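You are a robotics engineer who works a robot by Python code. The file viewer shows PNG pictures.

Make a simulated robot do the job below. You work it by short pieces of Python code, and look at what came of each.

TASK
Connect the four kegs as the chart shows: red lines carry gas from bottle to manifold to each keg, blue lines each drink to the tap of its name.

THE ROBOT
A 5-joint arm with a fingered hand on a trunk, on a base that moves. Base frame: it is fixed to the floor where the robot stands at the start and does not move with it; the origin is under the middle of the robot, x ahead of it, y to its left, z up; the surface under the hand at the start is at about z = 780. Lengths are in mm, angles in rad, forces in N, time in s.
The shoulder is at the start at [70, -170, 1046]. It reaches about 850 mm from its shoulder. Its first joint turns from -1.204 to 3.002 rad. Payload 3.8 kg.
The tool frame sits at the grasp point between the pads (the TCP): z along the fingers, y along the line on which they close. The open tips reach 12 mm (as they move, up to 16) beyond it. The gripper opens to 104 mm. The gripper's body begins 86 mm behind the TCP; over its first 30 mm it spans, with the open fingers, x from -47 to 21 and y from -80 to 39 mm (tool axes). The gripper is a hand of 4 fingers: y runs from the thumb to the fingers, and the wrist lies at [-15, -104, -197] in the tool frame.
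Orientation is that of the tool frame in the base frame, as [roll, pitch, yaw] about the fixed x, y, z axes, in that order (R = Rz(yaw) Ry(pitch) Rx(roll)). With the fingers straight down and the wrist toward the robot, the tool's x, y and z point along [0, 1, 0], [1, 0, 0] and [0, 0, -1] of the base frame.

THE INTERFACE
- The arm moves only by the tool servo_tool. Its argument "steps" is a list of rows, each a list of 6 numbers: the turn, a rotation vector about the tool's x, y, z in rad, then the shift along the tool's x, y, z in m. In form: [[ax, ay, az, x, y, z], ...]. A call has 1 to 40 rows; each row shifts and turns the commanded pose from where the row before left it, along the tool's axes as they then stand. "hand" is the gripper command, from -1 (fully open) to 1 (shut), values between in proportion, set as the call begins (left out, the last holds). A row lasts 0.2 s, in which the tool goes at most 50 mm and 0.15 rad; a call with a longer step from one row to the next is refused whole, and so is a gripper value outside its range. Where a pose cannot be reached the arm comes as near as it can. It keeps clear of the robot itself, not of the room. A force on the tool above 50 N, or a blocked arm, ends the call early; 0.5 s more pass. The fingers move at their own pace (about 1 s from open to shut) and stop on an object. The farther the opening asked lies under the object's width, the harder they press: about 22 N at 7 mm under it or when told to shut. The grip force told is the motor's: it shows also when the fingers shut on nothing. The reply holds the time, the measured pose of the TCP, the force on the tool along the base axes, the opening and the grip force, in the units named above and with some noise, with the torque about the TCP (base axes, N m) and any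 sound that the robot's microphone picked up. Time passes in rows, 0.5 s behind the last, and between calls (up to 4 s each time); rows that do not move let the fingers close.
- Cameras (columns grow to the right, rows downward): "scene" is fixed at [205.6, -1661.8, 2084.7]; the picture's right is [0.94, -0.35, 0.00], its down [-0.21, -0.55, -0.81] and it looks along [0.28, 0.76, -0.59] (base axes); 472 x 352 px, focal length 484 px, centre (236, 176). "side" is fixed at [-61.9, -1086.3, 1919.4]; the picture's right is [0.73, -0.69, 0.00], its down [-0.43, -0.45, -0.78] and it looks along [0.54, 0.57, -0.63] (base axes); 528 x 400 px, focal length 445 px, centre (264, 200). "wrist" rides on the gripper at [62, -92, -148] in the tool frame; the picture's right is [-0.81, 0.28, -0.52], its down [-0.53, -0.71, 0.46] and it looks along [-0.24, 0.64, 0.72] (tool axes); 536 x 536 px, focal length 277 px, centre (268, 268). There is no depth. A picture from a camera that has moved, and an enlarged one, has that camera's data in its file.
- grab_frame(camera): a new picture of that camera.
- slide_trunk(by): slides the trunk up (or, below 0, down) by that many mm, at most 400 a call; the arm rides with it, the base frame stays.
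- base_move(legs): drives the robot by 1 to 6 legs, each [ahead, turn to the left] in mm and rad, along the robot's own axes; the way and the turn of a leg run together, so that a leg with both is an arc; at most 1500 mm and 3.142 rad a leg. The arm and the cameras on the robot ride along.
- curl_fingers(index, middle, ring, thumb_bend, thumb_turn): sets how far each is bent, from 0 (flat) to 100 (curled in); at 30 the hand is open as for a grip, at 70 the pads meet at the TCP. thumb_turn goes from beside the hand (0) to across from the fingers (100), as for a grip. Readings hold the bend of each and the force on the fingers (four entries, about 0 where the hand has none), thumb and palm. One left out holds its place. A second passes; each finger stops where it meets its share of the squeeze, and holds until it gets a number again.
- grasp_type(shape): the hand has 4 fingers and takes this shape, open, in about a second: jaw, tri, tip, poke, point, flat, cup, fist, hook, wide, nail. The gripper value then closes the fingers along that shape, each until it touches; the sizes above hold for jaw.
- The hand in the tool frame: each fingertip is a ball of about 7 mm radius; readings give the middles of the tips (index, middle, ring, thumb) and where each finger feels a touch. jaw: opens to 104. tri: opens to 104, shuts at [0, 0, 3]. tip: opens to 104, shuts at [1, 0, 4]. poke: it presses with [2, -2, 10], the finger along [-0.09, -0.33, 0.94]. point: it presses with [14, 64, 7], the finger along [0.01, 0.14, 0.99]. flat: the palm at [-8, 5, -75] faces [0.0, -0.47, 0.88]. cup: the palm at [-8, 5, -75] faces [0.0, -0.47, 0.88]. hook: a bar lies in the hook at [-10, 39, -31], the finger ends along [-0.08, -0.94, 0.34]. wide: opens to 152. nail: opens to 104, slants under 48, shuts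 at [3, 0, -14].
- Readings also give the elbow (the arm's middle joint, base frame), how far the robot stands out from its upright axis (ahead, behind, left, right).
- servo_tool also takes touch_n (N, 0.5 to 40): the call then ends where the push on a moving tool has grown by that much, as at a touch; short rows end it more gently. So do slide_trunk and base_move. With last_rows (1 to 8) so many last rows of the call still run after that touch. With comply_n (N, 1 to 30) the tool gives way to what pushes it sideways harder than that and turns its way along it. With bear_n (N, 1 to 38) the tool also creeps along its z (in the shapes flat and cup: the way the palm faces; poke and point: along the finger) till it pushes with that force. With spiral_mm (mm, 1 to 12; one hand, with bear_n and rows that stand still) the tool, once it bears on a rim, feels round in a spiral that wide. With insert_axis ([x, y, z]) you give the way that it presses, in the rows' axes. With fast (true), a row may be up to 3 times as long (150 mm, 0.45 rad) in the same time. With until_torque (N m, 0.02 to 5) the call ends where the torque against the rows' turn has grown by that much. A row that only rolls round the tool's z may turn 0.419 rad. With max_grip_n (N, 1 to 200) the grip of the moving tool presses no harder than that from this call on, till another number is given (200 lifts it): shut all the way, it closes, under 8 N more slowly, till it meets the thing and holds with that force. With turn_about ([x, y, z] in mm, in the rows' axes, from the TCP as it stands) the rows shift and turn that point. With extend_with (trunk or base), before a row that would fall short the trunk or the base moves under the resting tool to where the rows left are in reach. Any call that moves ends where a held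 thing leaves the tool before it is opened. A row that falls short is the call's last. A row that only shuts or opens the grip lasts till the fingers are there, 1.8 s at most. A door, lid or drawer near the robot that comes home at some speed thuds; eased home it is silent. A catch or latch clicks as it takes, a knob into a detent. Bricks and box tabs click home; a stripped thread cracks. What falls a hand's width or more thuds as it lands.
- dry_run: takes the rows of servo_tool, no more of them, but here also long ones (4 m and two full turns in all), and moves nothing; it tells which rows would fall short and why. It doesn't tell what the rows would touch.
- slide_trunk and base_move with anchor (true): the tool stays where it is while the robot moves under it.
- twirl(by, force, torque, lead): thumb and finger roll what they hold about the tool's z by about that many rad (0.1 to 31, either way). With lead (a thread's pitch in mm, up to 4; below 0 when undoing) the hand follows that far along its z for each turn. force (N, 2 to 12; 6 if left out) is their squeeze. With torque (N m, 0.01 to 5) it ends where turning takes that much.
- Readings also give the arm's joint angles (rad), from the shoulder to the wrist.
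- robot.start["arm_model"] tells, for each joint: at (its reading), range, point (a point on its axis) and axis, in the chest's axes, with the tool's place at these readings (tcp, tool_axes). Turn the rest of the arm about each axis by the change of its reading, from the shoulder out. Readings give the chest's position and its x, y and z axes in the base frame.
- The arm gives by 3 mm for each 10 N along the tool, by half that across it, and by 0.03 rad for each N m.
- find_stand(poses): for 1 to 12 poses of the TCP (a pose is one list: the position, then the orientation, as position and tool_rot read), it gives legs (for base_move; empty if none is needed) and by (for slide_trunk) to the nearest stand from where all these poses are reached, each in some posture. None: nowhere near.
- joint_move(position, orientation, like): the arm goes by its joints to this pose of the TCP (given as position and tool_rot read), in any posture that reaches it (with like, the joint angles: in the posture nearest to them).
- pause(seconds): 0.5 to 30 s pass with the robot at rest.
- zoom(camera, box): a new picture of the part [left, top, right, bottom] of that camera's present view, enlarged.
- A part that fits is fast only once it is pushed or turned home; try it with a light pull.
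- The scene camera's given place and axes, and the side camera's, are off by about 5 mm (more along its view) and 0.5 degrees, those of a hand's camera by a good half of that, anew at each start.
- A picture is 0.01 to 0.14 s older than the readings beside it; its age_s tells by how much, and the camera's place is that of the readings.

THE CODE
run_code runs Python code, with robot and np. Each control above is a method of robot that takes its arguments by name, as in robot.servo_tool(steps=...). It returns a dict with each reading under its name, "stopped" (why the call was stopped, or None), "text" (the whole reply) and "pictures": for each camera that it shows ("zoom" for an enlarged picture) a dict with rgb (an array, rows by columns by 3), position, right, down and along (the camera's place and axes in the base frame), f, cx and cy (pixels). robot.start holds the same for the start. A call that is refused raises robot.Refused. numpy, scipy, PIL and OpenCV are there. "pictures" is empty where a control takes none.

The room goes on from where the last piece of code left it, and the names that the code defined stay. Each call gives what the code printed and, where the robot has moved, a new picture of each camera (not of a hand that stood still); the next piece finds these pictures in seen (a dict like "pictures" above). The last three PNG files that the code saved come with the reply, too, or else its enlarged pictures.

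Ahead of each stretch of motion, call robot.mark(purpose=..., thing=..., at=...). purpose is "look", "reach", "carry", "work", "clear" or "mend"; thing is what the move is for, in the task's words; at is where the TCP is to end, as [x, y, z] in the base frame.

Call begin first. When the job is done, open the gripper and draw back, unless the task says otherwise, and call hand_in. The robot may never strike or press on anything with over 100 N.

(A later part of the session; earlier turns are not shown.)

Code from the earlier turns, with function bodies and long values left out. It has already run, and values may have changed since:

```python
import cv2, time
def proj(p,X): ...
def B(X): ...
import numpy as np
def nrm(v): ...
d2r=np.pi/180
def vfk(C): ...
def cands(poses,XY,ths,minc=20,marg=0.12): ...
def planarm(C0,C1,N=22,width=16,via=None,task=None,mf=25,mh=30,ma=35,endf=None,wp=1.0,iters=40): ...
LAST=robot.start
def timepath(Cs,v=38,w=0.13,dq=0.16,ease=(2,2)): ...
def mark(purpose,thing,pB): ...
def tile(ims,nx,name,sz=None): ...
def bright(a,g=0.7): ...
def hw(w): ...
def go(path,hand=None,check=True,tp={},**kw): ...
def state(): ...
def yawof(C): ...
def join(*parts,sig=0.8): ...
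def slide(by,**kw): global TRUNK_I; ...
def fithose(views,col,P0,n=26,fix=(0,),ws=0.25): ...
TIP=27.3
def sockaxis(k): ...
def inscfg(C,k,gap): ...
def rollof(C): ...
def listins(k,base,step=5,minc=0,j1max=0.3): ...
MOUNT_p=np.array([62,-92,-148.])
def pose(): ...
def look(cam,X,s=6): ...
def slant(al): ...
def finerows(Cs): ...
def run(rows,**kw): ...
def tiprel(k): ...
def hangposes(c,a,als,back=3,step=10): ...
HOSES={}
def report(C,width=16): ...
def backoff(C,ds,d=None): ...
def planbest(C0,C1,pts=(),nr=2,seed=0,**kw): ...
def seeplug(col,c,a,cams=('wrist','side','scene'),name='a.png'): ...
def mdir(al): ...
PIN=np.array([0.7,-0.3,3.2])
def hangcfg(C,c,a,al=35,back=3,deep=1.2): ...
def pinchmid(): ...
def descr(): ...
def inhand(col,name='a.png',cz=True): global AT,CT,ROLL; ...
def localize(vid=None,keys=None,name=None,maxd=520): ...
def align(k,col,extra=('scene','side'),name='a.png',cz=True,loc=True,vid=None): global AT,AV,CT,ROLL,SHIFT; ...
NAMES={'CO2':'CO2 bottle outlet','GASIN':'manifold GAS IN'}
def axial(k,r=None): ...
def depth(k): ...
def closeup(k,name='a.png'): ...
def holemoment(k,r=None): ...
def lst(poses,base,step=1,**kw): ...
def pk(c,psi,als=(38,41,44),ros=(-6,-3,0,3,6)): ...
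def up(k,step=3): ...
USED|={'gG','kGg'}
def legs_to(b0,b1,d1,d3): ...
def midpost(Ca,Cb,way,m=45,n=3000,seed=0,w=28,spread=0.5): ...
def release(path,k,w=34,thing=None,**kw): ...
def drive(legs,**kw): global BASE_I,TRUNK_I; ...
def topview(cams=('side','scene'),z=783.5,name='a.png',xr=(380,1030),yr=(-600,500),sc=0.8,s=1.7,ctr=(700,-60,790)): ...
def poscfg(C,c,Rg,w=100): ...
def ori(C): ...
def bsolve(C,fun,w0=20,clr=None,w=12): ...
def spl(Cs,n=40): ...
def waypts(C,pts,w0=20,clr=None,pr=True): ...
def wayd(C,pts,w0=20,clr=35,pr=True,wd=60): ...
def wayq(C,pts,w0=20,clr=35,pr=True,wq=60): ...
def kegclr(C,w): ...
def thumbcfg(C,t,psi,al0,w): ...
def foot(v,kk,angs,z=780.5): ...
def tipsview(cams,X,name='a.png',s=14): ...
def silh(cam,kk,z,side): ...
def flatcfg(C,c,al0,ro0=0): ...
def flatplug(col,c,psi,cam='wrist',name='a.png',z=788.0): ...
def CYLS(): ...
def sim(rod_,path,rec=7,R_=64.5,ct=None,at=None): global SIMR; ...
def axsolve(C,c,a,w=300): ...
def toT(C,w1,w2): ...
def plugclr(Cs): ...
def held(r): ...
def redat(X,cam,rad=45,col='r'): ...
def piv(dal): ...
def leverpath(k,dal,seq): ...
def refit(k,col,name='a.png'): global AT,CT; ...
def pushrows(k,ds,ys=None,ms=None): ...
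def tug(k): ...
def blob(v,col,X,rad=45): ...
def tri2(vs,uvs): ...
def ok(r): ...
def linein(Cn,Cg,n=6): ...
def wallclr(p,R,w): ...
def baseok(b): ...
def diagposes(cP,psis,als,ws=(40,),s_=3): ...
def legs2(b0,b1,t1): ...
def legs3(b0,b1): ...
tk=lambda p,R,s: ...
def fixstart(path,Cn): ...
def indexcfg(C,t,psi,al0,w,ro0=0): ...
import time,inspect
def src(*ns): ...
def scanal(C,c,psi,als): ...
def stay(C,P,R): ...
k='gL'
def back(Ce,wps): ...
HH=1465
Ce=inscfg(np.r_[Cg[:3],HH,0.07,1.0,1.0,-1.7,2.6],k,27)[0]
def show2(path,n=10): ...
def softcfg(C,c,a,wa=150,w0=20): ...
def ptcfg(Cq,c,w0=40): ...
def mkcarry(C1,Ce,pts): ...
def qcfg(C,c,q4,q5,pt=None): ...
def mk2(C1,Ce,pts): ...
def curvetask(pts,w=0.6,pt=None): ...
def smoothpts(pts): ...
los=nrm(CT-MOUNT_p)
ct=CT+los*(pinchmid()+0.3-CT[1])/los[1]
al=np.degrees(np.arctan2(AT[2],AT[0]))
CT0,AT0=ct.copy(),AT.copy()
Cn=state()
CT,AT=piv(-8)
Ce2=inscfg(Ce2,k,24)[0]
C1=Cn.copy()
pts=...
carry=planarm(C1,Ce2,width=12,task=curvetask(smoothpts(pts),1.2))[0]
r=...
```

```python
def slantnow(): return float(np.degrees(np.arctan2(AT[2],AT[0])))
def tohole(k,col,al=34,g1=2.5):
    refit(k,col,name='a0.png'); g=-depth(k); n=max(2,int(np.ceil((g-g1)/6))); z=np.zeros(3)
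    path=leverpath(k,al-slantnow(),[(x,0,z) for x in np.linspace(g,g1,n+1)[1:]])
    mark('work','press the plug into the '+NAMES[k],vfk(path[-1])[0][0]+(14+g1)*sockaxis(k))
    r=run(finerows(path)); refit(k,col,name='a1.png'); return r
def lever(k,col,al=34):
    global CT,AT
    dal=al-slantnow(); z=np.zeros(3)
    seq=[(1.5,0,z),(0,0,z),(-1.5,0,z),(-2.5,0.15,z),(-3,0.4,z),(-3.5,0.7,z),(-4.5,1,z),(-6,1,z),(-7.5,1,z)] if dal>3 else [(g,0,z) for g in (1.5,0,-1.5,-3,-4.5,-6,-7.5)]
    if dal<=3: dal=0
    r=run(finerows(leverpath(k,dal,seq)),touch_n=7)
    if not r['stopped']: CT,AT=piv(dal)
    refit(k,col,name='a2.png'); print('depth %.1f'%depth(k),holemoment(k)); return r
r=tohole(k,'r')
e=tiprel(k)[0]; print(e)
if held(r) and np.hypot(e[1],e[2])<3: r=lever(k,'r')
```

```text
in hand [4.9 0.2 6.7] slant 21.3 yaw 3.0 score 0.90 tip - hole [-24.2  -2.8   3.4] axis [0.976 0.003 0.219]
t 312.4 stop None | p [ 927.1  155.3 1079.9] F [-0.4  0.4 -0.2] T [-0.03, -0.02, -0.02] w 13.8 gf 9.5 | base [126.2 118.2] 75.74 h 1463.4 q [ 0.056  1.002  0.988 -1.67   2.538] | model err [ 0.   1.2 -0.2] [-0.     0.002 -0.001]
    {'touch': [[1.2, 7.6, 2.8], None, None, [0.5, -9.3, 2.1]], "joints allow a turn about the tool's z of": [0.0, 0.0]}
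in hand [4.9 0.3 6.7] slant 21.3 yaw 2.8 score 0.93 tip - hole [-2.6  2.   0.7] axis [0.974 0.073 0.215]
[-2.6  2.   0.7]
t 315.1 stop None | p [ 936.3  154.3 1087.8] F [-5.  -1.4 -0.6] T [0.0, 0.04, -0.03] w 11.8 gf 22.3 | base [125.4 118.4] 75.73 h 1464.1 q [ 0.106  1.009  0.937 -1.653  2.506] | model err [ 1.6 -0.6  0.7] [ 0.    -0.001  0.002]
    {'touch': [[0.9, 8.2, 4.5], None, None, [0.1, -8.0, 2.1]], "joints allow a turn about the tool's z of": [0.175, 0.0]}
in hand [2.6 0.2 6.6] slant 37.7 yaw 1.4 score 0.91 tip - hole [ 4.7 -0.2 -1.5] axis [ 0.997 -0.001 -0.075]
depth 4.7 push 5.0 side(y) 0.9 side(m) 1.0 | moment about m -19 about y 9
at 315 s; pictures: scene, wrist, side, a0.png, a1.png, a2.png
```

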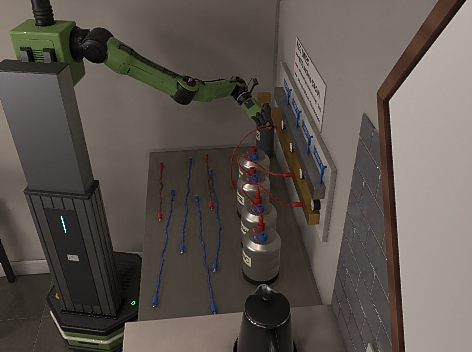

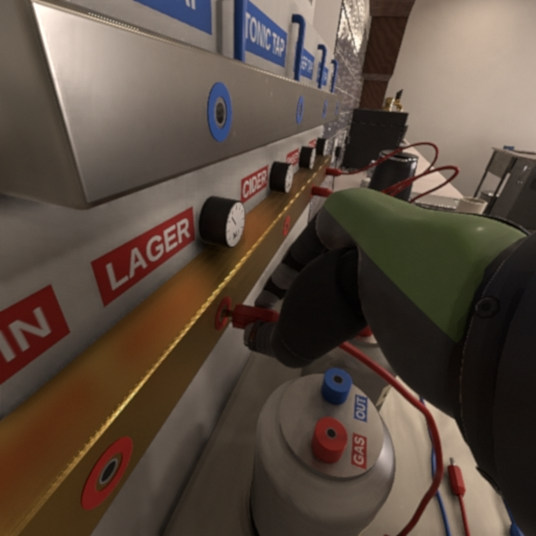

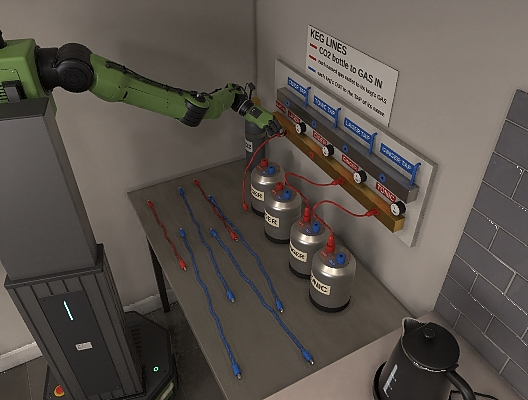

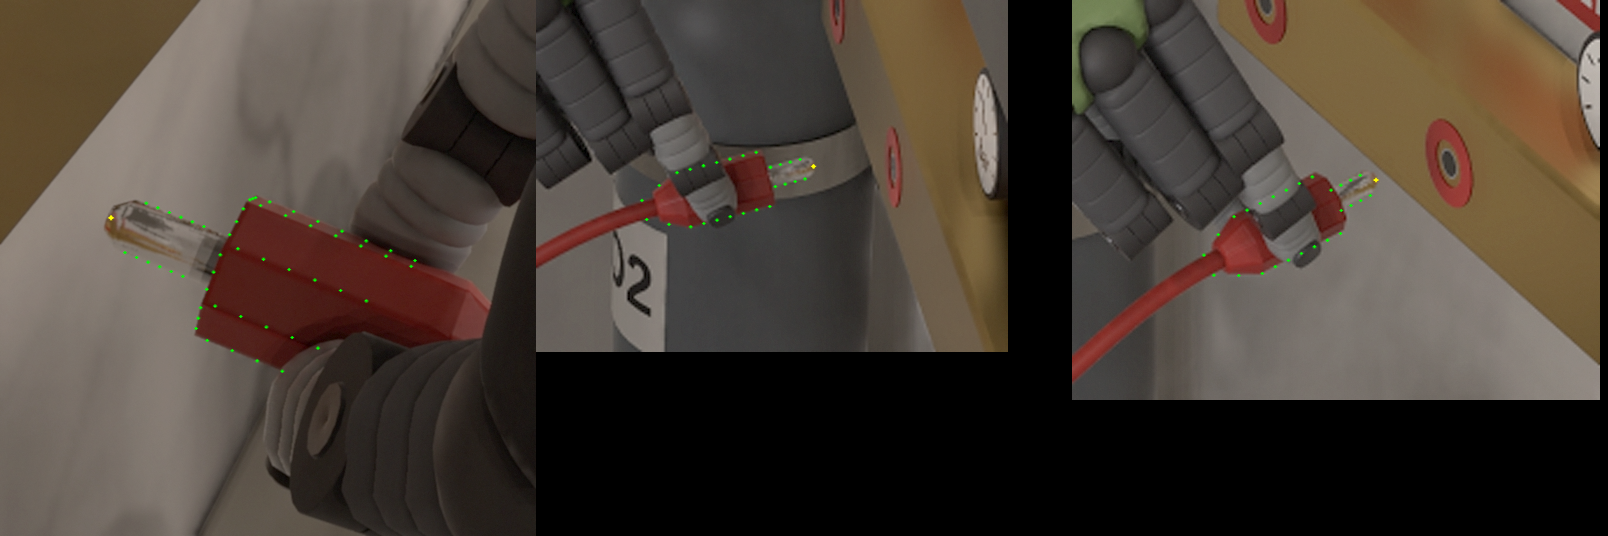

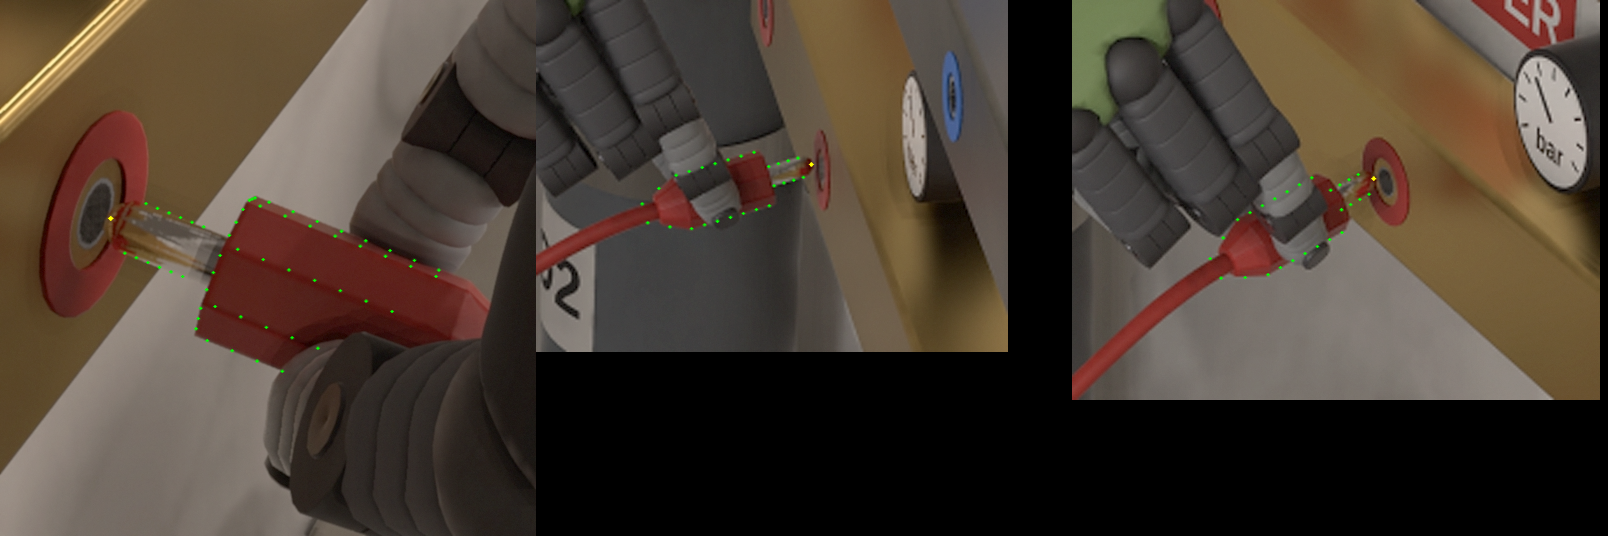

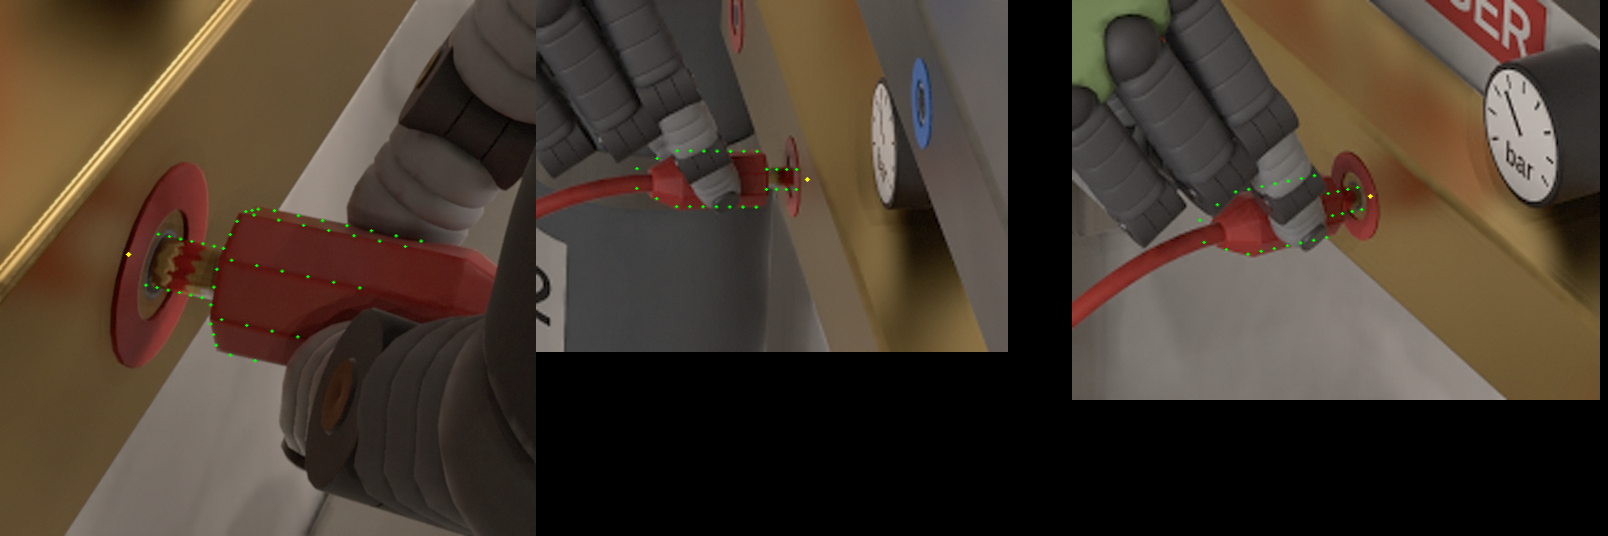

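```python
def tug(k):
    f=max(-axial(k),0); R=pose()[1]; fy=float(B(LAST.get('mean force',LAST['ft_force']))@R[:,1])
    mark('work','light pull on the plug in the '+NAMES[k],pose()[0]-4*sockaxis(k))
    D=f/1.9+4.5; ds=-np.linspace(0,D,int(np.ceil(D/2.2))+1)[1:]; ys=np.clip(fy*0.6,-3,3)*np.minimum(1,-ds/max(f/1.9,2))
    r=run(pushrows(k,ds,ys)); print('pull %.1f depth %.1f'%(axial(k),depth(k)),r['stopped'] and r['stopped'][:20]); return r
def home(k,D=14,m=0,lean=0.23,tn=13):
    ds=np.arange(1.75,D+0.1,1.75); r=run(pushrows(k,ds,-lean*ds,m*np.minimum(1,ds/4)),touch_n=tn)
    print('heard',r.get('heard'),'depth %.1f'%depth(k),holemoment(k)); return r
r=home(k,14,1.5)
if r.get('heard')=='snap': tug(k)
closeup(k)
```

```text
t 317.3 stop None | p [ 944.9  156.  1086.5] F [-11.2  -2.9   0.2] T [-0.01, 0.02, -0.09] w 11.9 gf 22.6 | base [122.7 117.6] 75.73 h 1464.4 q [ 0.171  1.005  0.846 -1.581  2.498] | model err [0.3 0.4 2.4] [-0.001 -0.002 -0.   ]
    {'touch': [[1.2, 7.9, 4.4], None, None, [0.1, -8.2, 1.6]], "joints allow a turn about the tool's z of": [0.349, 0.0], 'heard': 'snap'}
heard snap depth 16.1 push 11.2 side(y) 2.5 side(m) 0.5 | moment about m -1 about y -2
t 318.6 stop None | p [ 942.1  155.4 1085.2] F [ 3.2 -1.2 -0.5] T [-0.02, 0.03, 0.01] w 11.9 gf 21.7 | base [127.2 118.9] 75.75 h 1464.6 q [ 0.131  1.009  0.902 -1.62   2.501] | model err [-0.8 -1.5 -1.9] [-0.     0.     0.002]
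    {'touch': [[2.4, 7.9, 4.3], None, None, [2.8, -7.5, 2.3]], "joints allow a turn about the tool's z of": [0.175, 0.0]}
pull 3.2 depth 10.9 None
at 319 s; pictures: scene, wrist, side, a.png
```

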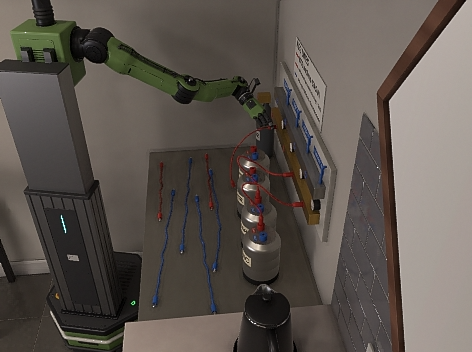

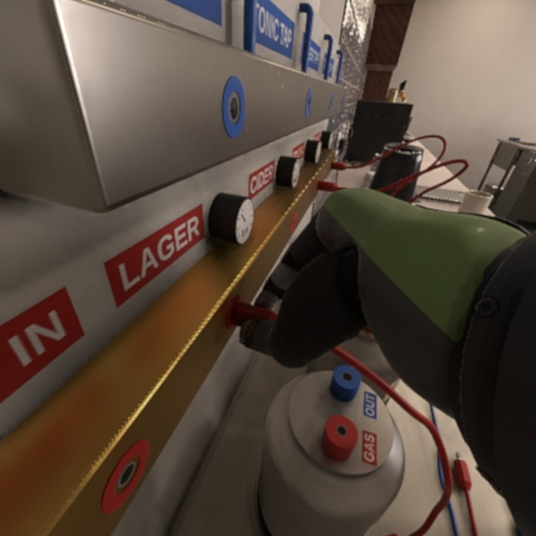

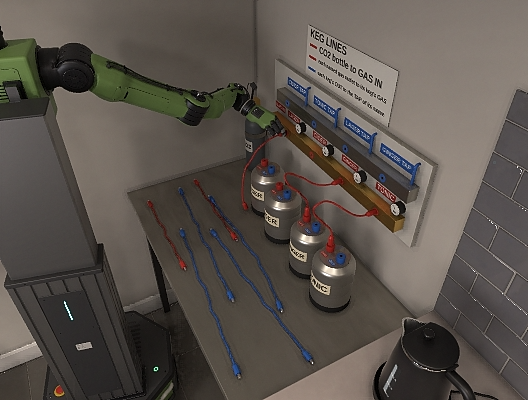

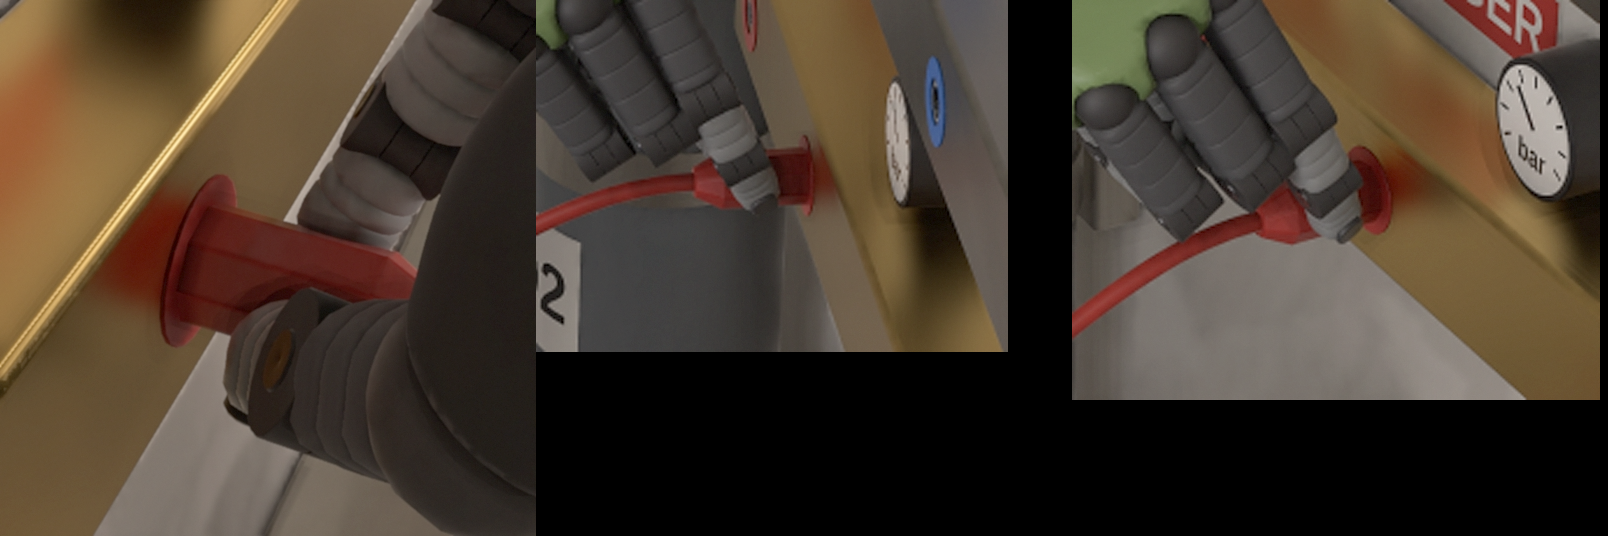

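```python
USED.add('gL') if isinstance(USED,set) else USED.append('gL'); print(USED); SHIFT=np.zeros(3)
X=np.array([785,160,805.])
vs=[look(cm,X,8) for cm in ('side','scene')]; ims=[]
for v in vs:
    im=bright(v['rgb']); u,w=proj(v,X); cv2.drawMarker(im,(int(u),int(w)),(0,255,255),cv2.MARKER_CROSS,7,1); ims.append(im)
vw=look('wrist',X,4); ims.append(bright(vw['rgb']))
tile(ims,3,'a.png')
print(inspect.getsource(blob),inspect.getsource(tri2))
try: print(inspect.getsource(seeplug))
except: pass
```

```text
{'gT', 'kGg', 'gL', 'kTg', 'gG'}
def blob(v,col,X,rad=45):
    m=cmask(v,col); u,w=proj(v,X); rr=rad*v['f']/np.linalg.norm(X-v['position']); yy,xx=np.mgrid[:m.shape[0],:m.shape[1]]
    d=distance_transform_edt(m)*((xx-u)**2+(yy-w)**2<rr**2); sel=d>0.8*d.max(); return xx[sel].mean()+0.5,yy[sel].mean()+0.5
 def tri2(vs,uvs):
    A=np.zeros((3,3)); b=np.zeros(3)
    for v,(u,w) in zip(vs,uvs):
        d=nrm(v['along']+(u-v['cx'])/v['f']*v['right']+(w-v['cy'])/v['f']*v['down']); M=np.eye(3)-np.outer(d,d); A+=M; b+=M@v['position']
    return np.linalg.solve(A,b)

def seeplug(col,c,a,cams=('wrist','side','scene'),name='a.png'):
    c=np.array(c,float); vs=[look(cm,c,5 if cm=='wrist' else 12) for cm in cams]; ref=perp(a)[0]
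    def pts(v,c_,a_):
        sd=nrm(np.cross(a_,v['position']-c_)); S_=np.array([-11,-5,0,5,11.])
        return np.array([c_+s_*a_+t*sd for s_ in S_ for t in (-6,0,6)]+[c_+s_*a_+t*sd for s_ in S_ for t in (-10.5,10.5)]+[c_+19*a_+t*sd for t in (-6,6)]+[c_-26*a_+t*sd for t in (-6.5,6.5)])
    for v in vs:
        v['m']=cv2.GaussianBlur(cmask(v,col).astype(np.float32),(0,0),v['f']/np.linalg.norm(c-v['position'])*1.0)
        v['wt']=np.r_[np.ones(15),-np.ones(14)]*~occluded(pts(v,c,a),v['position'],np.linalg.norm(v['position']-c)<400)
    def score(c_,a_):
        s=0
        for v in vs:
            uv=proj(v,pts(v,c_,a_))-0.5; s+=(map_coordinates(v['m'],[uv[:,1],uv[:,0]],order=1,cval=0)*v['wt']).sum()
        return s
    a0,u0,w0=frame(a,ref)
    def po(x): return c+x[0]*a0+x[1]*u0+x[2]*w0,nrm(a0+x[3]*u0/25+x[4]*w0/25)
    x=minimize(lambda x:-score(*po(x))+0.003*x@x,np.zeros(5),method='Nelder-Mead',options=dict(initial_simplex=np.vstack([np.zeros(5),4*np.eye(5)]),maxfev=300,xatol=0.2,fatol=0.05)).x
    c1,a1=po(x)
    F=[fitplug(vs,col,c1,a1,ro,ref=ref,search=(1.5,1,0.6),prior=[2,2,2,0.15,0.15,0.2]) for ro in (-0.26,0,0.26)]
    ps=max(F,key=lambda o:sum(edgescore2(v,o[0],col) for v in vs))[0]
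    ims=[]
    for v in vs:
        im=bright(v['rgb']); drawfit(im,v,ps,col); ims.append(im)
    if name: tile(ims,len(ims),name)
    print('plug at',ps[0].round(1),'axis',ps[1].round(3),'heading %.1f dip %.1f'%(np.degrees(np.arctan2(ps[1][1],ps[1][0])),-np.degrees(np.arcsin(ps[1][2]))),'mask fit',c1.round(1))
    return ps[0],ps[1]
at 319 s; pictures: a.png
```

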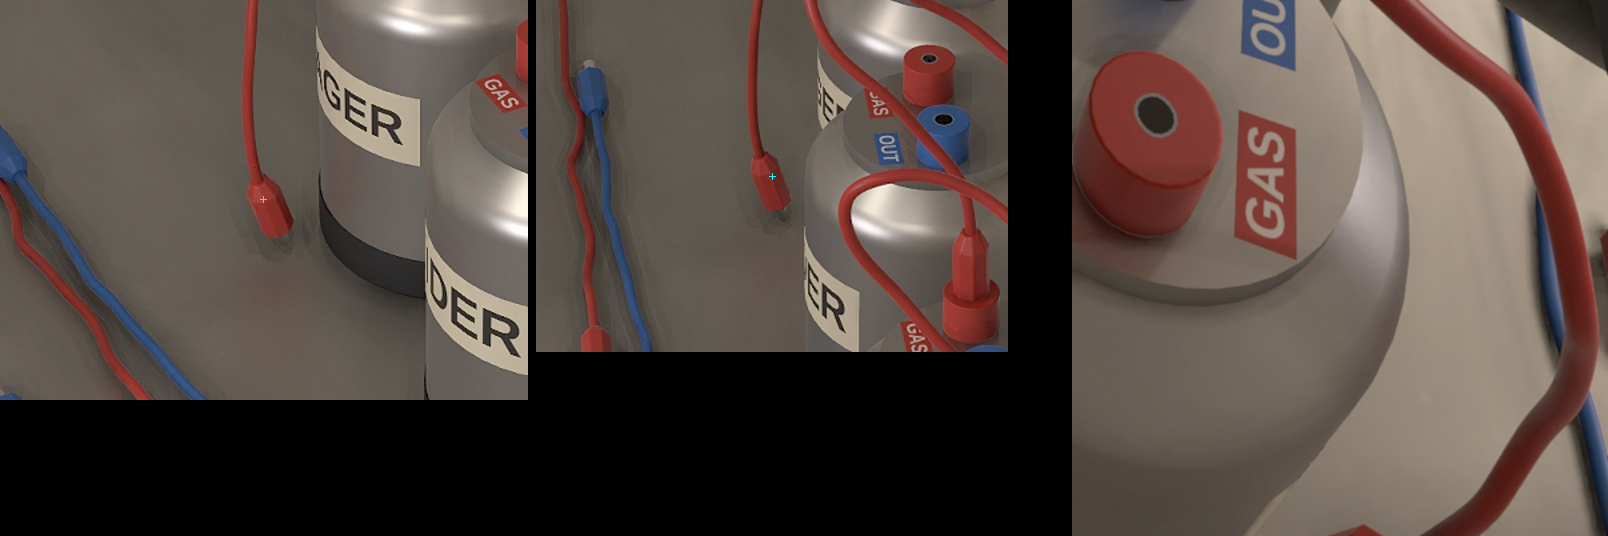

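```python
c_=tri2(vs,[blob(v,'r',X,25) for v in vs]); print(c_)
cF,aF=seeplug('r',c_,nrm([0.4,0.2,-0.9]),cams=('side','scene'))
print('tip',cF+TIP*aF,'keg gap',np.hypot(*(cF[:2]-[873,127]))-65)
```

```text
[782.70022289 148.67126891 809.22924041]
plug at [782.8 148.8 808.4] axis [ 0.284  0.006 -0.959] heading 1.2 dip 73.5 mask fit [783.1 147.8 807. ]
tip [790.51312497 148.99859245 782.22060083] keg gap 27.851789147146363
at 319 s; pictures: a.png
```

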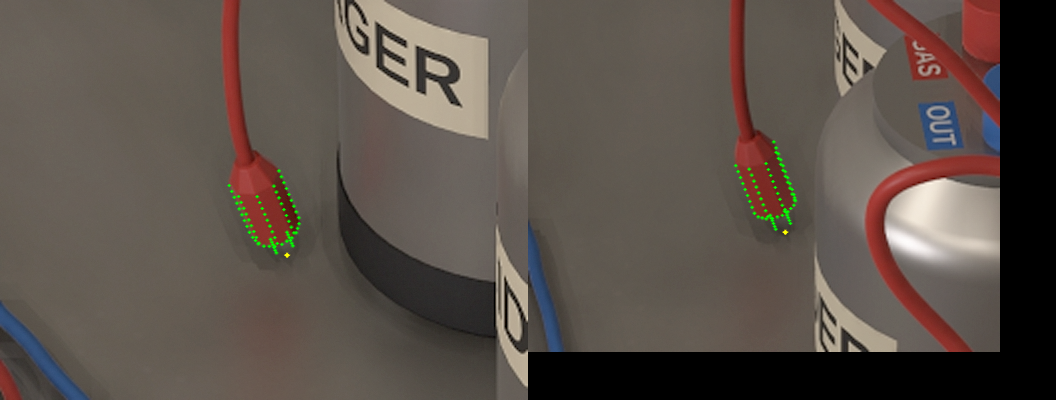

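```python
Cn=state(); b0=Cn[:3].copy()
HP=hangposes(cF,aF,(36,),back=4.5,step=6); print([x[0] for x in HP])
for th in (75.7,68,60,52):
    bb=np.r_[b0[:2],th*d2r]; print('== heading',th); lst(HP,bb,j1max=0.6)
CT,AT=PIN+4.5*slant(40),slant(40)
for th in (75.7,68,60,52):
    bb=np.r_[b0[:2],th*d2r]; print('== kLg heading',th); listins('kLg',bb,step=8,minc=10,j1max=0.6)
```

```text
[(36, 12), (36, 18), (36, 24)]
== heading 75.7
== heading 68
   (36, 24) 1417 [-0.16  0.63  0.32  1.02 -0.77] arm 78 hand 20 fing 12 hose 217
== heading 60
   (36, 12) 1436 [ 0.01  0.53  0.29  0.92 -0.85] arm 69 hand 11 fing 14 hose 252
   (36, 18) 1411 [-0.19  0.6   0.65  0.75 -0.8 ] arm 73 hand 15 fing 13 hose 235
   (36, 24) 1376 [-0.34  0.7   0.9   0.66 -0.74] arm 78 hand 20 fing 12 hose 218
== heading 52
   (36, 12) 1372 [-0.23  0.59  1.03  0.45 -0.8 ] arm 69 hand 11 fing 14 hose 253
   (36, 18) 1322 [-0.37  0.73  1.27  0.36 -0.7 ] arm 73 hand 15 fing 13 hose 236
   (36, 24) 1286 [-0.46  0.87  1.39  0.34 -0.62] arm 78 hand 20 fing 12 hose 219
== kLg heading 75.7
   -90 1440 [ 0.    0.96  1.06 -1.54  0.78] turn -11.5 0.0 hand 52 arm 140
   -82 1455 [-0.1   0.96  1.14 -1.45  0.79] turn -15.1 0.0 hand 59 arm 160
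   -74 1464 [-0.19  0.97  1.2  -1.37  0.8 ] turn -19.2 0.0 hand 65 arm 178
   -66 1466 [-0.49  1.08  1.39 -1.15  0.9 ] turn 15.4 7.3 hand 82 arm 181
   -58 1462 [-0.57  1.13  1.43 -1.11  0.95] turn 11.6 10.5 hand 86 arm 180
   -50 1449 [-0.77  1.27  1.51 -1.03  1.11] turn 4.5 20.9 hand 89 arm 178
   38 1446 [-0.6   1.12  0.51  1.19 -0.05] turn 7.0 0.0 hand 72 arm 91
   46 1402 [-0.64  1.2   0.46  1.36 -0.05] turn 6.0 0.0 hand 72 arm 69
   54 1349 [-0.68  1.29  0.38  1.55 -0.05] turn 4.6 0.0 hand 57 arm 46
   62 1274 [-0.69  1.4   0.23  1.8  -0.02] turn 2.4 0.0 hand 39 arm 25
== kLg heading 68
   -90 1297 [ 0.18  1.06  1.41 -1.86  0.53] turn -2.9 0.0 hand 53 arm 145
   -82 1349 [ 0.04  1.02  1.43 -1.69  0.58] turn -6.2 0.0 hand 60 arm 168
   -74 1380 [-0.07  1.02  1.46 -1.55  0.6 ] turn -9.3 0.0 hand 67 arm 184
   -66 1400 [-0.18  1.04  1.5  -1.42  0.63] turn -12.6 0.0 hand 74 arm 183
   -58 1412 [-0.28  1.07  1.53 -1.3   0.66] turn -16.5 0.0 hand 81 arm 181
   -50 1415 [-0.56  1.24  1.62 -1.07  0.83] turn 4.5 19.6 hand 88 arm 177
   -42 1404 [-0.81  1.46  1.67 -0.99  1.12] turn -1.6 27.0 hand 88 arm 176
   30 1454 [-0.59  1.17  0.84  0.84 -0.01] turn 8.8 0.0 hand 74 arm 114
   38 1419 [-0.63  1.25  0.79  1.02 -0.  ] turn 7.8 0.0 hand 72 arm 92
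   46 1379 [-0.66  1.33  0.73  1.2  -0.01] turn 6.7 0.0 hand 72 arm 69
   54 1332 [-0.69  1.41  0.64  1.39 -0.01] turn 5.3 0.0 hand 57 arm 47
   62 1271 [-0.69  1.51  0.52  1.62  0.  ] turn 3.5 0.0 hand 39 arm 25
== kLg heading 60
   -66 1284 [ 0.12  1.02  1.7  -1.64  0.29] turn -3.6 0.0 hand 75 arm 184
   -58 1333 [-0.03  1.02  1.7  -1.45  0.35] turn -6.5 0.0 hand 83 arm 182
   -50 1362 [-0.15  1.04  1.69 -1.27  0.38] turn -9.5 0.0 hand 89 arm 180
   -42 1379 [-0.25  1.09  1.69 -1.11  0.42] turn -13.2 0.0 hand 88 arm 178
   -34 1358 [-0.83  1.69  1.77 -0.91  1.15] turn -0.9 25.3 hand 87 arm 174
   -34 1379 [-0.47  1.27  1.72 -0.89  0.6 ] turn -0.2 12.1 hand 87 arm 174
   6 1464 [-0.48  1.11  1.25  0.18  0.08] turn 14.7 0.0 hand 82 arm 143
   14 1444 [-0.54  1.19  1.22  0.35  0.09] turn 13.3 0.0 hand 81 arm 133
   22 1422 [-0.58  1.27  1.17  0.52  0.09] turn 11.5 0.0 hand 80 arm 127
   30 1397 [-0.61  1.34  1.1   0.7   0.09] turn 9.8 0.0 hand 73 arm 115
   38 811 [-0.32  2.21  0.16  1.82  0.95] turn -10.2 0.0 hand 72 arm 27
   38 1366 [-0.63  1.42  1.03  0.89  0.09] turn 8.2 0.0 hand 72 arm 93
   46 854 [-0.3   2.14  0.26  1.85  0.81] turn -7.3 0.0 hand 72 arm 62
   46 1329 [-0.65  1.49  0.95  1.08  0.08] turn 6.6 0.0 hand 72 arm 71
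   54 909 [-0.32  2.05  0.33  1.88  0.66] turn -5.6 0.0 hand 59 arm 54
   54 1281 [-0.65  1.58  0.85  1.29  0.08] turn 4.9 0.0 hand 57 arm 48
   62 985 [-0.39  1.95  0.41  1.9   0.47] turn -3.7 0.0 hand 40 arm 33
   62 1213 [-0.63  1.68  0.72  1.54  0.11] turn 2.7 0.0 hand 39 arm 27
== kLg heading 52
   -50 1276 [ 0.2   0.88  1.8  -1.45 -0.02] turn -3.3 0.0 hand 89 arm 182
   -42 1337 [ 0.05  0.88  1.75 -1.19  0.01] turn -5.4 0.0 hand 88 arm 180
   -26 1306 [-0.77  1.86  1.83 -0.76  1.1 ] turn 1.9 24.2 hand 86 arm 171
   -26 1436 [-0.1   0.83  1.54 -0.67 -0.08] turn -5.9 0.0 hand 86 arm 176
   -18 1307 [-0.65  1.7   1.82 -0.66  0.86] turn -3.3 23.6 hand 86 arm 169
   -10 1329 [-0.54  1.51  1.75 -0.46  0.57] turn -11.6 9.1 hand 84 arm 165
   -2 1347 [-0.52  1.44  1.67 -0.27  0.43] turn -14.8 0.0 hand 83 arm 154
   6 1353 [-0.53  1.42  1.62 -0.16  0.38] turn -16.5 0.0 hand 83 arm 148
   14 1349 [-0.56  1.47  1.46  0.24  0.28] turn 16.0 0.0 hand 80 arm 130
   22 1336 [-0.57  1.51  1.39  0.42  0.26] turn 12.4 0.0 hand 79 arm 125
   30 791 [-0.25  2.32  0.53  1.5   1.07] turn -7.6 0.0 hand 74 arm 21
   30 1315 [-0.58  1.56  1.3   0.62  0.24] turn 9.5 0.0 hand 73 arm 118
   38 842 [-0.23  2.23  0.64  1.51  0.92] turn -6.1 0.0 hand 72 arm 59
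   38 1285 [-0.58  1.63  1.21  0.82  0.23] turn 7.1 0.0 hand 72 arm 96
   46 903 [-0.25  2.13  0.72  1.53  0.76] turn -5.0 0.0 hand 72 arm 78
   46 1241 [-0.57  1.7   1.11  1.03  0.23] turn 4.8 0.0 hand 72 arm 74
   54 990 [-0.33  2.01  0.79  1.54  0.55] turn -3.1 0.0 hand 59 arm 56
   54 1168 [-0.52  1.81  0.98  1.29  0.27] turn 2.1 0.0 hand 58 arm 53
at 319 s; pictures: none, as the robot has not moved
```

```python
for th in (62,58,54):
    bb=np.r_[b0[:2],th*d2r]; print('===== heading',th)
    print('R2L'); lst(pk((681,405,789),90,als=(41,44),ros=(-3,0,3)),bb,j1max=0.6)
    CT,AT=PIN+4*slant(34),slant(34); print('gC'); 
    L,Cs,K=cands(up('gC',4),[bb[:2]],[bb[2]],minc=15,marg=0.1)
    for l,C in zip(L,Cs): print('  ',l,round(C[3]),C[4:].round(2))
    print('hang'); lst(hangposes(cF,aF,(38,),back=4.5,step=4),bb,j1max=0.6)
```

```text
===== heading 62
R2L
   (41, -3) 1066 [-0.9   2.22  2.21 -1.04 -2.87] arm 93 hand 42 fing -0 hose 267
   (41, -3) 1188 [-0.17  0.63  1.94 -0.93  1.7 ] arm 76 hand 42 fing -0 hose 346
   (41, 0) 1075 [-0.9   2.21  2.18 -0.97 -2.85] arm 99 hand 41 fing 1 hose 265
   (41, 0) 1246 [-0.16  0.54  1.76 -0.78  1.65] arm 99 hand 41 fing 1 hose 348
   (41, 3) 1083 [-0.91  2.2   2.15 -0.91 -2.82] arm 104 hand 39 fing 0 hose 264
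   (41, 3) 1330 [-0.1   0.43  1.45 -0.54  1.57] arm 104 hand 39 fing 0 hose 354
   (44, -3) 1175 [-0.19  0.66  1.97 -0.9   1.77] arm 70 hand 37 fing -0 hose 341
   (44, 0) 1233 [-0.18  0.57  1.79 -0.75  1.71] arm 91 hand 36 fing 1 hose 343
   (44, 3) 1321 [-0.12  0.44  1.47 -0.5   1.62] arm 97 hand 35 fing 0 hose 352
gC
   -22 1405 [ 0.03  1.11  1.12 -1.66  2.38]
   -18 1443 [ 0.05  1.05  1.04 -1.56  2.43]
   -14 1480 [ 0.07  1.    0.94 -1.46  2.46]
hang
   (38, 12) 1441 [ 0.02  0.54  0.21  0.94 -0.81] arm 76 hand 17 fing 14 hose 249
   (38, 16) 1430 [-0.12  0.57  0.46  0.83 -0.78] arm 78 hand 20 fing 13 hose 238
   (38, 20) 1411 [-0.24  0.63  0.67  0.74 -0.75] arm 81 hand 23 fing 12 hose 227
   (38, 24) 1389 [-0.34  0.69  0.83  0.69 -0.71] arm 81 hand 26 fing 12 hose 216
===== heading 58
R2L
   (41, -3) 1062 [-0.95  2.43  2.19 -1.02 -2.7 ] arm 93 hand 42 fing -0 hose 301
   (41, -3) 1203 [-0.09  0.48  1.87 -0.9   1.52] arm 65 hand 42 fing -0 hose 385
   (41, 0) 1066 [-0.94  2.41  2.16 -0.95 -2.69] arm 99 hand 41 fing 1 hose 295
   (41, 0) 1273 [-0.08  0.4   1.64 -0.71  1.48] arm 99 hand 41 fing 1 hose 378
   (41, 3) 1071 [-0.93  2.39  2.14 -0.88 -2.68] arm 104 hand 39 fing 0 hose 290
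   (41, 3) 1388 [ 0.04  0.3   1.13 -0.33  1.4 ] arm 104 hand 39 fing 0 hose 378
   (41, 3) 1468 [0.38 0.23 0.27 0.21 1.29] arm 104 hand 39 fing 0 hose 407
   (44, -3) 1030 [-0.84  2.34  2.23 -1.   -2.78] arm 86 hand 37 fing -0 hose 268
   (44, -3) 1201 [-0.11  0.49  1.86 -0.83  1.56] arm 65 hand 37 fing -0 hose 381
   (44, 0) 1038 [-0.84  2.33  2.21 -0.94 -2.76] arm 91 hand 36 fing 1 hose 265
   (44, 0) 1275 [-0.09  0.41  1.62 -0.63  1.52] arm 91 hand 36 fing 1 hose 376
   (44, 3) 1045 [-0.85  2.32  2.18 -0.88 -2.74] arm 97 hand 35 fing 0 hose 262
gC
   -22 1300 [ 0.17  1.2   1.3  -1.85  2.19]
   -18 1366 [ 0.14  1.11  1.22 -1.73  2.29]
   -14 1418 [ 0.14  1.05  1.13 -1.61  2.36]
   -10 1463 [ 0.15  0.99  1.03 -1.49  2.4 ]
hang
   (38, 8) 1444 [ 0.06  0.5   0.28  0.87 -0.84] arm 73 hand 15 fing 15 hose 261
   (38, 12) 1429 [-0.1   0.54  0.57  0.73 -0.8 ] arm 76 hand 17 fing 14 hose 250
   (38, 16) 1404 [-0.23  0.61  0.8   0.62 -0.76] arm 78 hand 20 fing 13 hose 238
   (38, 20) 1376 [-0.33  0.68  0.97  0.56 -0.71] arm 81 hand 23 fing 12 hose 227
   (38, 24) 1351 [-0.41  0.76  1.09  0.52 -0.67] arm 81 hand 26 fing 12 hose 216
===== heading 54
R2L
   (41, -3) 1217 [-0.02  0.35  1.8  -0.86  1.36] arm 62 hand 42 fing -0 hose 415
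   (41, 0) 1305 [ 0.    0.29  1.49 -0.6   1.33] arm 99 hand 41 fing 1 hose 399
   (44, -3) 1231 [-0.05  0.35  1.74 -0.74  1.39] arm 76 hand 37 fing -0 hose 410
   (44, 0) 1340 [ 0.02  0.27  1.32 -0.41  1.34] arm 91 hand 36 fing 1 hose 394
   (44, 0) 1457 [0.42 0.19 0.21 0.31 1.22] arm 91 hand 36 fing 1 hose 406
gC
   -10 1377 [ 0.26  1.04  1.22 -1.69  2.26]
   -6 1440 [ 0.24  0.96  1.1  -1.54  2.34]
hang
   (38, 4) 1446 [ 0.1   0.45  0.32  0.8  -0.88] arm 71 hand 13 fing 16 hose 273
   (38, 8) 1425 [-0.08  0.51  0.67  0.63 -0.83] arm 73 hand 15 fing 15 hose 261
   (38, 12) 1391 [-0.22  0.59  0.94  0.5  -0.77] arm 76 hand 17 fing 14 hose 250
   (38, 16) 1357 [-0.32  0.68  1.13  0.41 -0.71] arm 78 hand 20 fing 13 hose 239
   (38, 20) 1328 [-0.4   0.77  1.25  0.38 -0.65] arm 81 hand 23 fing 12 hose 228
   (38, 24) 1305 [-0.46  0.85  1.32  0.37 -0.6 ] arm 81 hand 26 fing 12 hose 217
at 319 s; pictures: none, as the robot has not moved
```

```python
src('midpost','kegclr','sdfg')
Hh=np.array([cF-22*aF,[768,149,860],[768,150,930],[778,152,1000],[812,153,1055],[870,153.5,1080],[926,153.5,1083.6]]); 
vs=[look(cm,np.array([820,150,950.]),3.2) for cm in ('side','scene')]
Hf=fithose(vs,'r',Hh,n=22,fix=(0,-1)); 
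if isinstance(Hf,tuple): Hf=Hf[0]
print(Hf[::3].round(), np.linalg.norm(np.diff(Hf,axis=0),axis=1).sum()); ims=[]
for v in vs:
    im=bright(v['rgb']); 
    for u,w in proj(v,Hf): cv2.circle(im,(int(u),int(w)),1,(0,255,0),-1)
    ims.append(im)
tile(ims,2,'a.png')
```

```text
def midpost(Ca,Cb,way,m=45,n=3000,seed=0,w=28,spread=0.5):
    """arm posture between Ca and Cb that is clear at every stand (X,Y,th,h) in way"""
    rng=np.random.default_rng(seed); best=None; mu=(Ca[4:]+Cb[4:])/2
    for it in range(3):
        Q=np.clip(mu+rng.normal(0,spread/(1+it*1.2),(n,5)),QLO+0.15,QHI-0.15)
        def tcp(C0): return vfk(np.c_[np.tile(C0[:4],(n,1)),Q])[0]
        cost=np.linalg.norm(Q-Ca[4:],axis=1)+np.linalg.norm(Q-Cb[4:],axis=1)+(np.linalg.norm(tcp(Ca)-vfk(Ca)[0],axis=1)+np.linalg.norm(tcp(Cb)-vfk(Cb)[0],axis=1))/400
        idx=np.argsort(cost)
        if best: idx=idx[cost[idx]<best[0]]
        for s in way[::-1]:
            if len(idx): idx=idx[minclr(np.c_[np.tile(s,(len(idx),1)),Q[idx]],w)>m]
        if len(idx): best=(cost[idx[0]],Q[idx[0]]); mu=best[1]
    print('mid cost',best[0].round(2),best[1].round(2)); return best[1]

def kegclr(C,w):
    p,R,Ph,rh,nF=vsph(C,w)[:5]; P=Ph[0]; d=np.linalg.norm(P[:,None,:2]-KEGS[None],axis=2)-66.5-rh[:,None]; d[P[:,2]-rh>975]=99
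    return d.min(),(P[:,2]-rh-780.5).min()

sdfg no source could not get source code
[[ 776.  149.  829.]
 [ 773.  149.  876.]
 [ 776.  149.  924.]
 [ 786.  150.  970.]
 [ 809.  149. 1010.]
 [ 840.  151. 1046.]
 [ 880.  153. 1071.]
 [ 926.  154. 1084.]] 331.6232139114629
at 319 s; pictures: a.png
```

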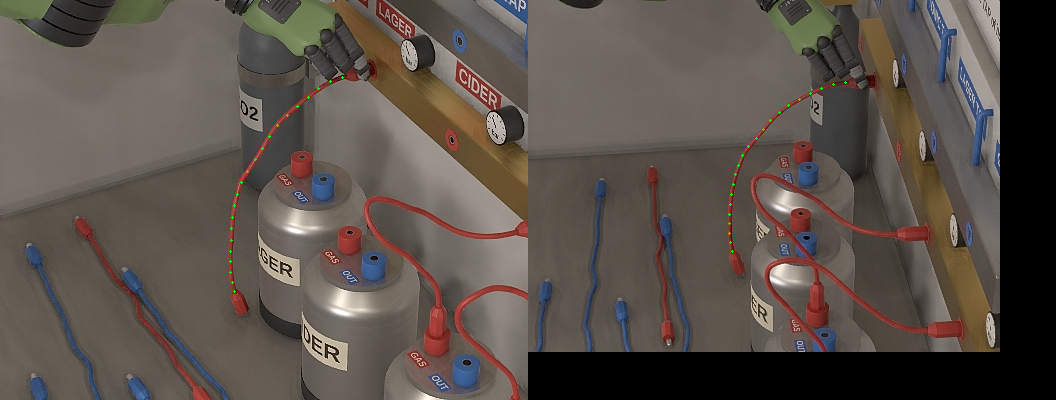

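```python
HOSES['R5']=Hf
Cn=state(); bN=np.r_[Cn[:2],57*d2r]; HN=1378
Cg,e=hangcfg(np.r_[bN,HN,-0.33,0.68,1.0,0.52,-0.71],cF,aF,38,4.5,0.4); print(Cg[4:].round(2),e,yawof(Cg),report(Cg,30))
Cpre=backoff(Cg,[20,45])[-1]; print(Cpre[4:].round(2),report(Cpre,30))
bo=backoff(Cn,[10,25,45]); print(bo[-1][4:].round(2),report(bo,34))
way=[np.r_[Cn[:2],t*d2r,Cn[3]] for t in (75.7,70,64,57)]+[np.r_[bN,HN]]
qm=midpost(bo[-1],Cpre,way,m=45,w=32)
Ca=np.r_[Cn[:4],qm]; Cb=np.r_[bN,HN,qm]; print(vfk(np.array([Ca,Cb]))[0].round())
p1=join(Cn,bo,planbest(bo[-1],Ca,width=32,nr=1)[1:]); print(report(p1[8:],32),len(timepath(p1)))
p2=planbest(Cb,Cpre,width=30,nr=1,task=None); print(report(p2,30),len(timepath(p2)))
print(vfk(p1)[0][::8].round(),vfk(p2)[0][::3].round())
```

```text
[-0.31  0.66  0.98  0.53 -0.72] 3.7650550102159686e-05 16.84410102458716 fing 10@0 hand 22@0 arm 80@0 body 207@0 self 192@0 cam 90@0 hose 5@0 jlim 0.84
[-0.49  0.75  1.19  0.5  -0.65] fing 40@0 hand 49@0 arm 106@0 body 207@0 self 201@0 cam 90@0 hose 31@0 jlim 0.66
[ 0.08  1.04  1.09 -1.84  2.51] fing 17@0 hand 54@0 arm 119@0 body 196@0 self 235@0 cam 90@2 hose 17@0 jlim 0.17
mid cost 5.17 [-0.63  0.92  1.73 -0.56  0.53]
[[682. 299. 932.]
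 [710. 111. 846.]]
costs [12049, 12049]
fing 40@0 hand 72@0 arm 136@8 body 196@0 self 222@86 cam 90@0 hose 23@9 jlim 0.19 27
costs [2564, 2564]
fing 37@15 hand 49@21 arm 106@21 body 207@0 self 201@21 cam 90@21 hose 28@4 jlim 0.52 12
[[ 942.  157. 1086.]
 [ 916.  174. 1115.]
 [ 903.  193. 1102.]
 [ 890.  210. 1084.]
 [ 874.  224. 1063.]
 [ 856.  236. 1043.]
 [ 837.  247. 1023.]
 [ 815.  258. 1003.]
 [ 792.  268.  985.]
 [ 766.  278.  968.]
 [ 738.  286.  953.]
 [ 707.  294.  940.]] [[710. 111. 846.]
 [716. 117. 839.]
 [722. 122. 834.]
 [727. 127. 831.]
 [732. 131. 829.]
 [735. 134. 828.]
 [738. 136. 829.]
 [739. 138. 832.]]
at 319 s; pictures: none, as the robot has not moved
```

```python
r=release(p1,'gL',w=32,dq=0.14)
if ok(r):
    mark('reach','the free plug of the Lager gas line',vfk(Cg)[0][0])
    r=drive([[0,bN[2]-state()[2]]])
    if ok(r): r=slide(HN-state()[3])
    if ok(r):
        Cn=state(); Cg,e=hangcfg(np.r_[Cn[:4],Cg[4:]],cF,aF,38,4.5,0.4); Cpre=backoff(Cg,[20,40])[-1]
        p2=planarm(Cn,Cpre,width=30)[0]; print(report(p2,30),report(Cg,30))
        r=go(p2,hand=hw(30),tp=dict(dq=0.14))
        localize('hL0'); cF2,aF2=seeplug('r',cF,aF)
```

```text
t 326.1 stop None | p [680.1 299.9 931.7] F [-0.2 -0.5  0.2] T [0.01, 0.0, 0.02] w 33.8 gf 0.1 | base [125.7 119.2] 75.74 h 1463.7 q [-0.618  0.902  1.723 -0.565  0.511] | model err [ 0.2 -1.   1.3] [-0.001  0.001 -0.002]
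    {"joints allow a turn about the tool's z of": [0.0, 0.0]}
   rows 27 dq [ 0.093  0.011 -0.013 -0.002 -0.007 -0.015]
t 327.7 stop None | p [710.4 115.1 931.2] F [-0.4  0.9  0.1] T [0.01, 0.0, -0.03] w 33.8 gf 0.1 | base [125.7 119.1] 57.24 h 1464.4 q [-0.621  0.908  1.724 -0.567  0.518] | model err [ 0.6  0.7 -0.8] [ 0.003 -0.001 -0.003]
t 329.4 stop None | p [709.4 113.2 847.2] F [-0.3  0.5 -1.2] T [0.0, -0.02, 0.03] w 33.8 gf 0.0 | base [126.4 119.2] 57.26 h 1379.2 q [-0.62   0.904  1.721 -0.564  0.517] | model err [-0.4 -1.5  1.6] [-0.    -0.001  0.002]
fing 36@15 hand 46@21 arm 104@21 body 208@0 self 199@21 cam 90@21 hose 27@21 jlim 0.53 fing 10@0 hand 21@0 arm 80@0 body 208@0 self 192@0 cam 90@0 hose 5@0 jlim 0.85
t 331.8 stop None | p [744.7 140.9 829.3] F [ 0.3 -0.3 -0.6] T [0.0, 0.0, -0.02] w 30.2 gf 0.0 | base [126.6 119.2] 57.26 h 1379.3 q [-0.466  0.73   1.155  0.511 -0.654] | model err [ 0.  -0.7 -0.1] [ 0.    -0.001  0.001]
    {"joints allow a turn about the tool's z of": [0.0, 0.0]}
   rows 11 miss [ 1.3  2.1 -0.5] [ 0.26 -0.   -0.07] dq [-1.129  0.004 -0.001  0.002 -0.003  0.003]
holes ['GASIN'] tool shift [ 1.3 -1.4 -0.1] rot [ 0.0005  0.0006 -0.0015] res 0.0
plug at [783.7 153.1 805.1] axis [ 0.271 -0.013 -0.962] heading -2.8 dip 74.2 mask fit [784.1 152.6 804.7]
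at 332 s; pictures: scene, wrist, side, a.png
```

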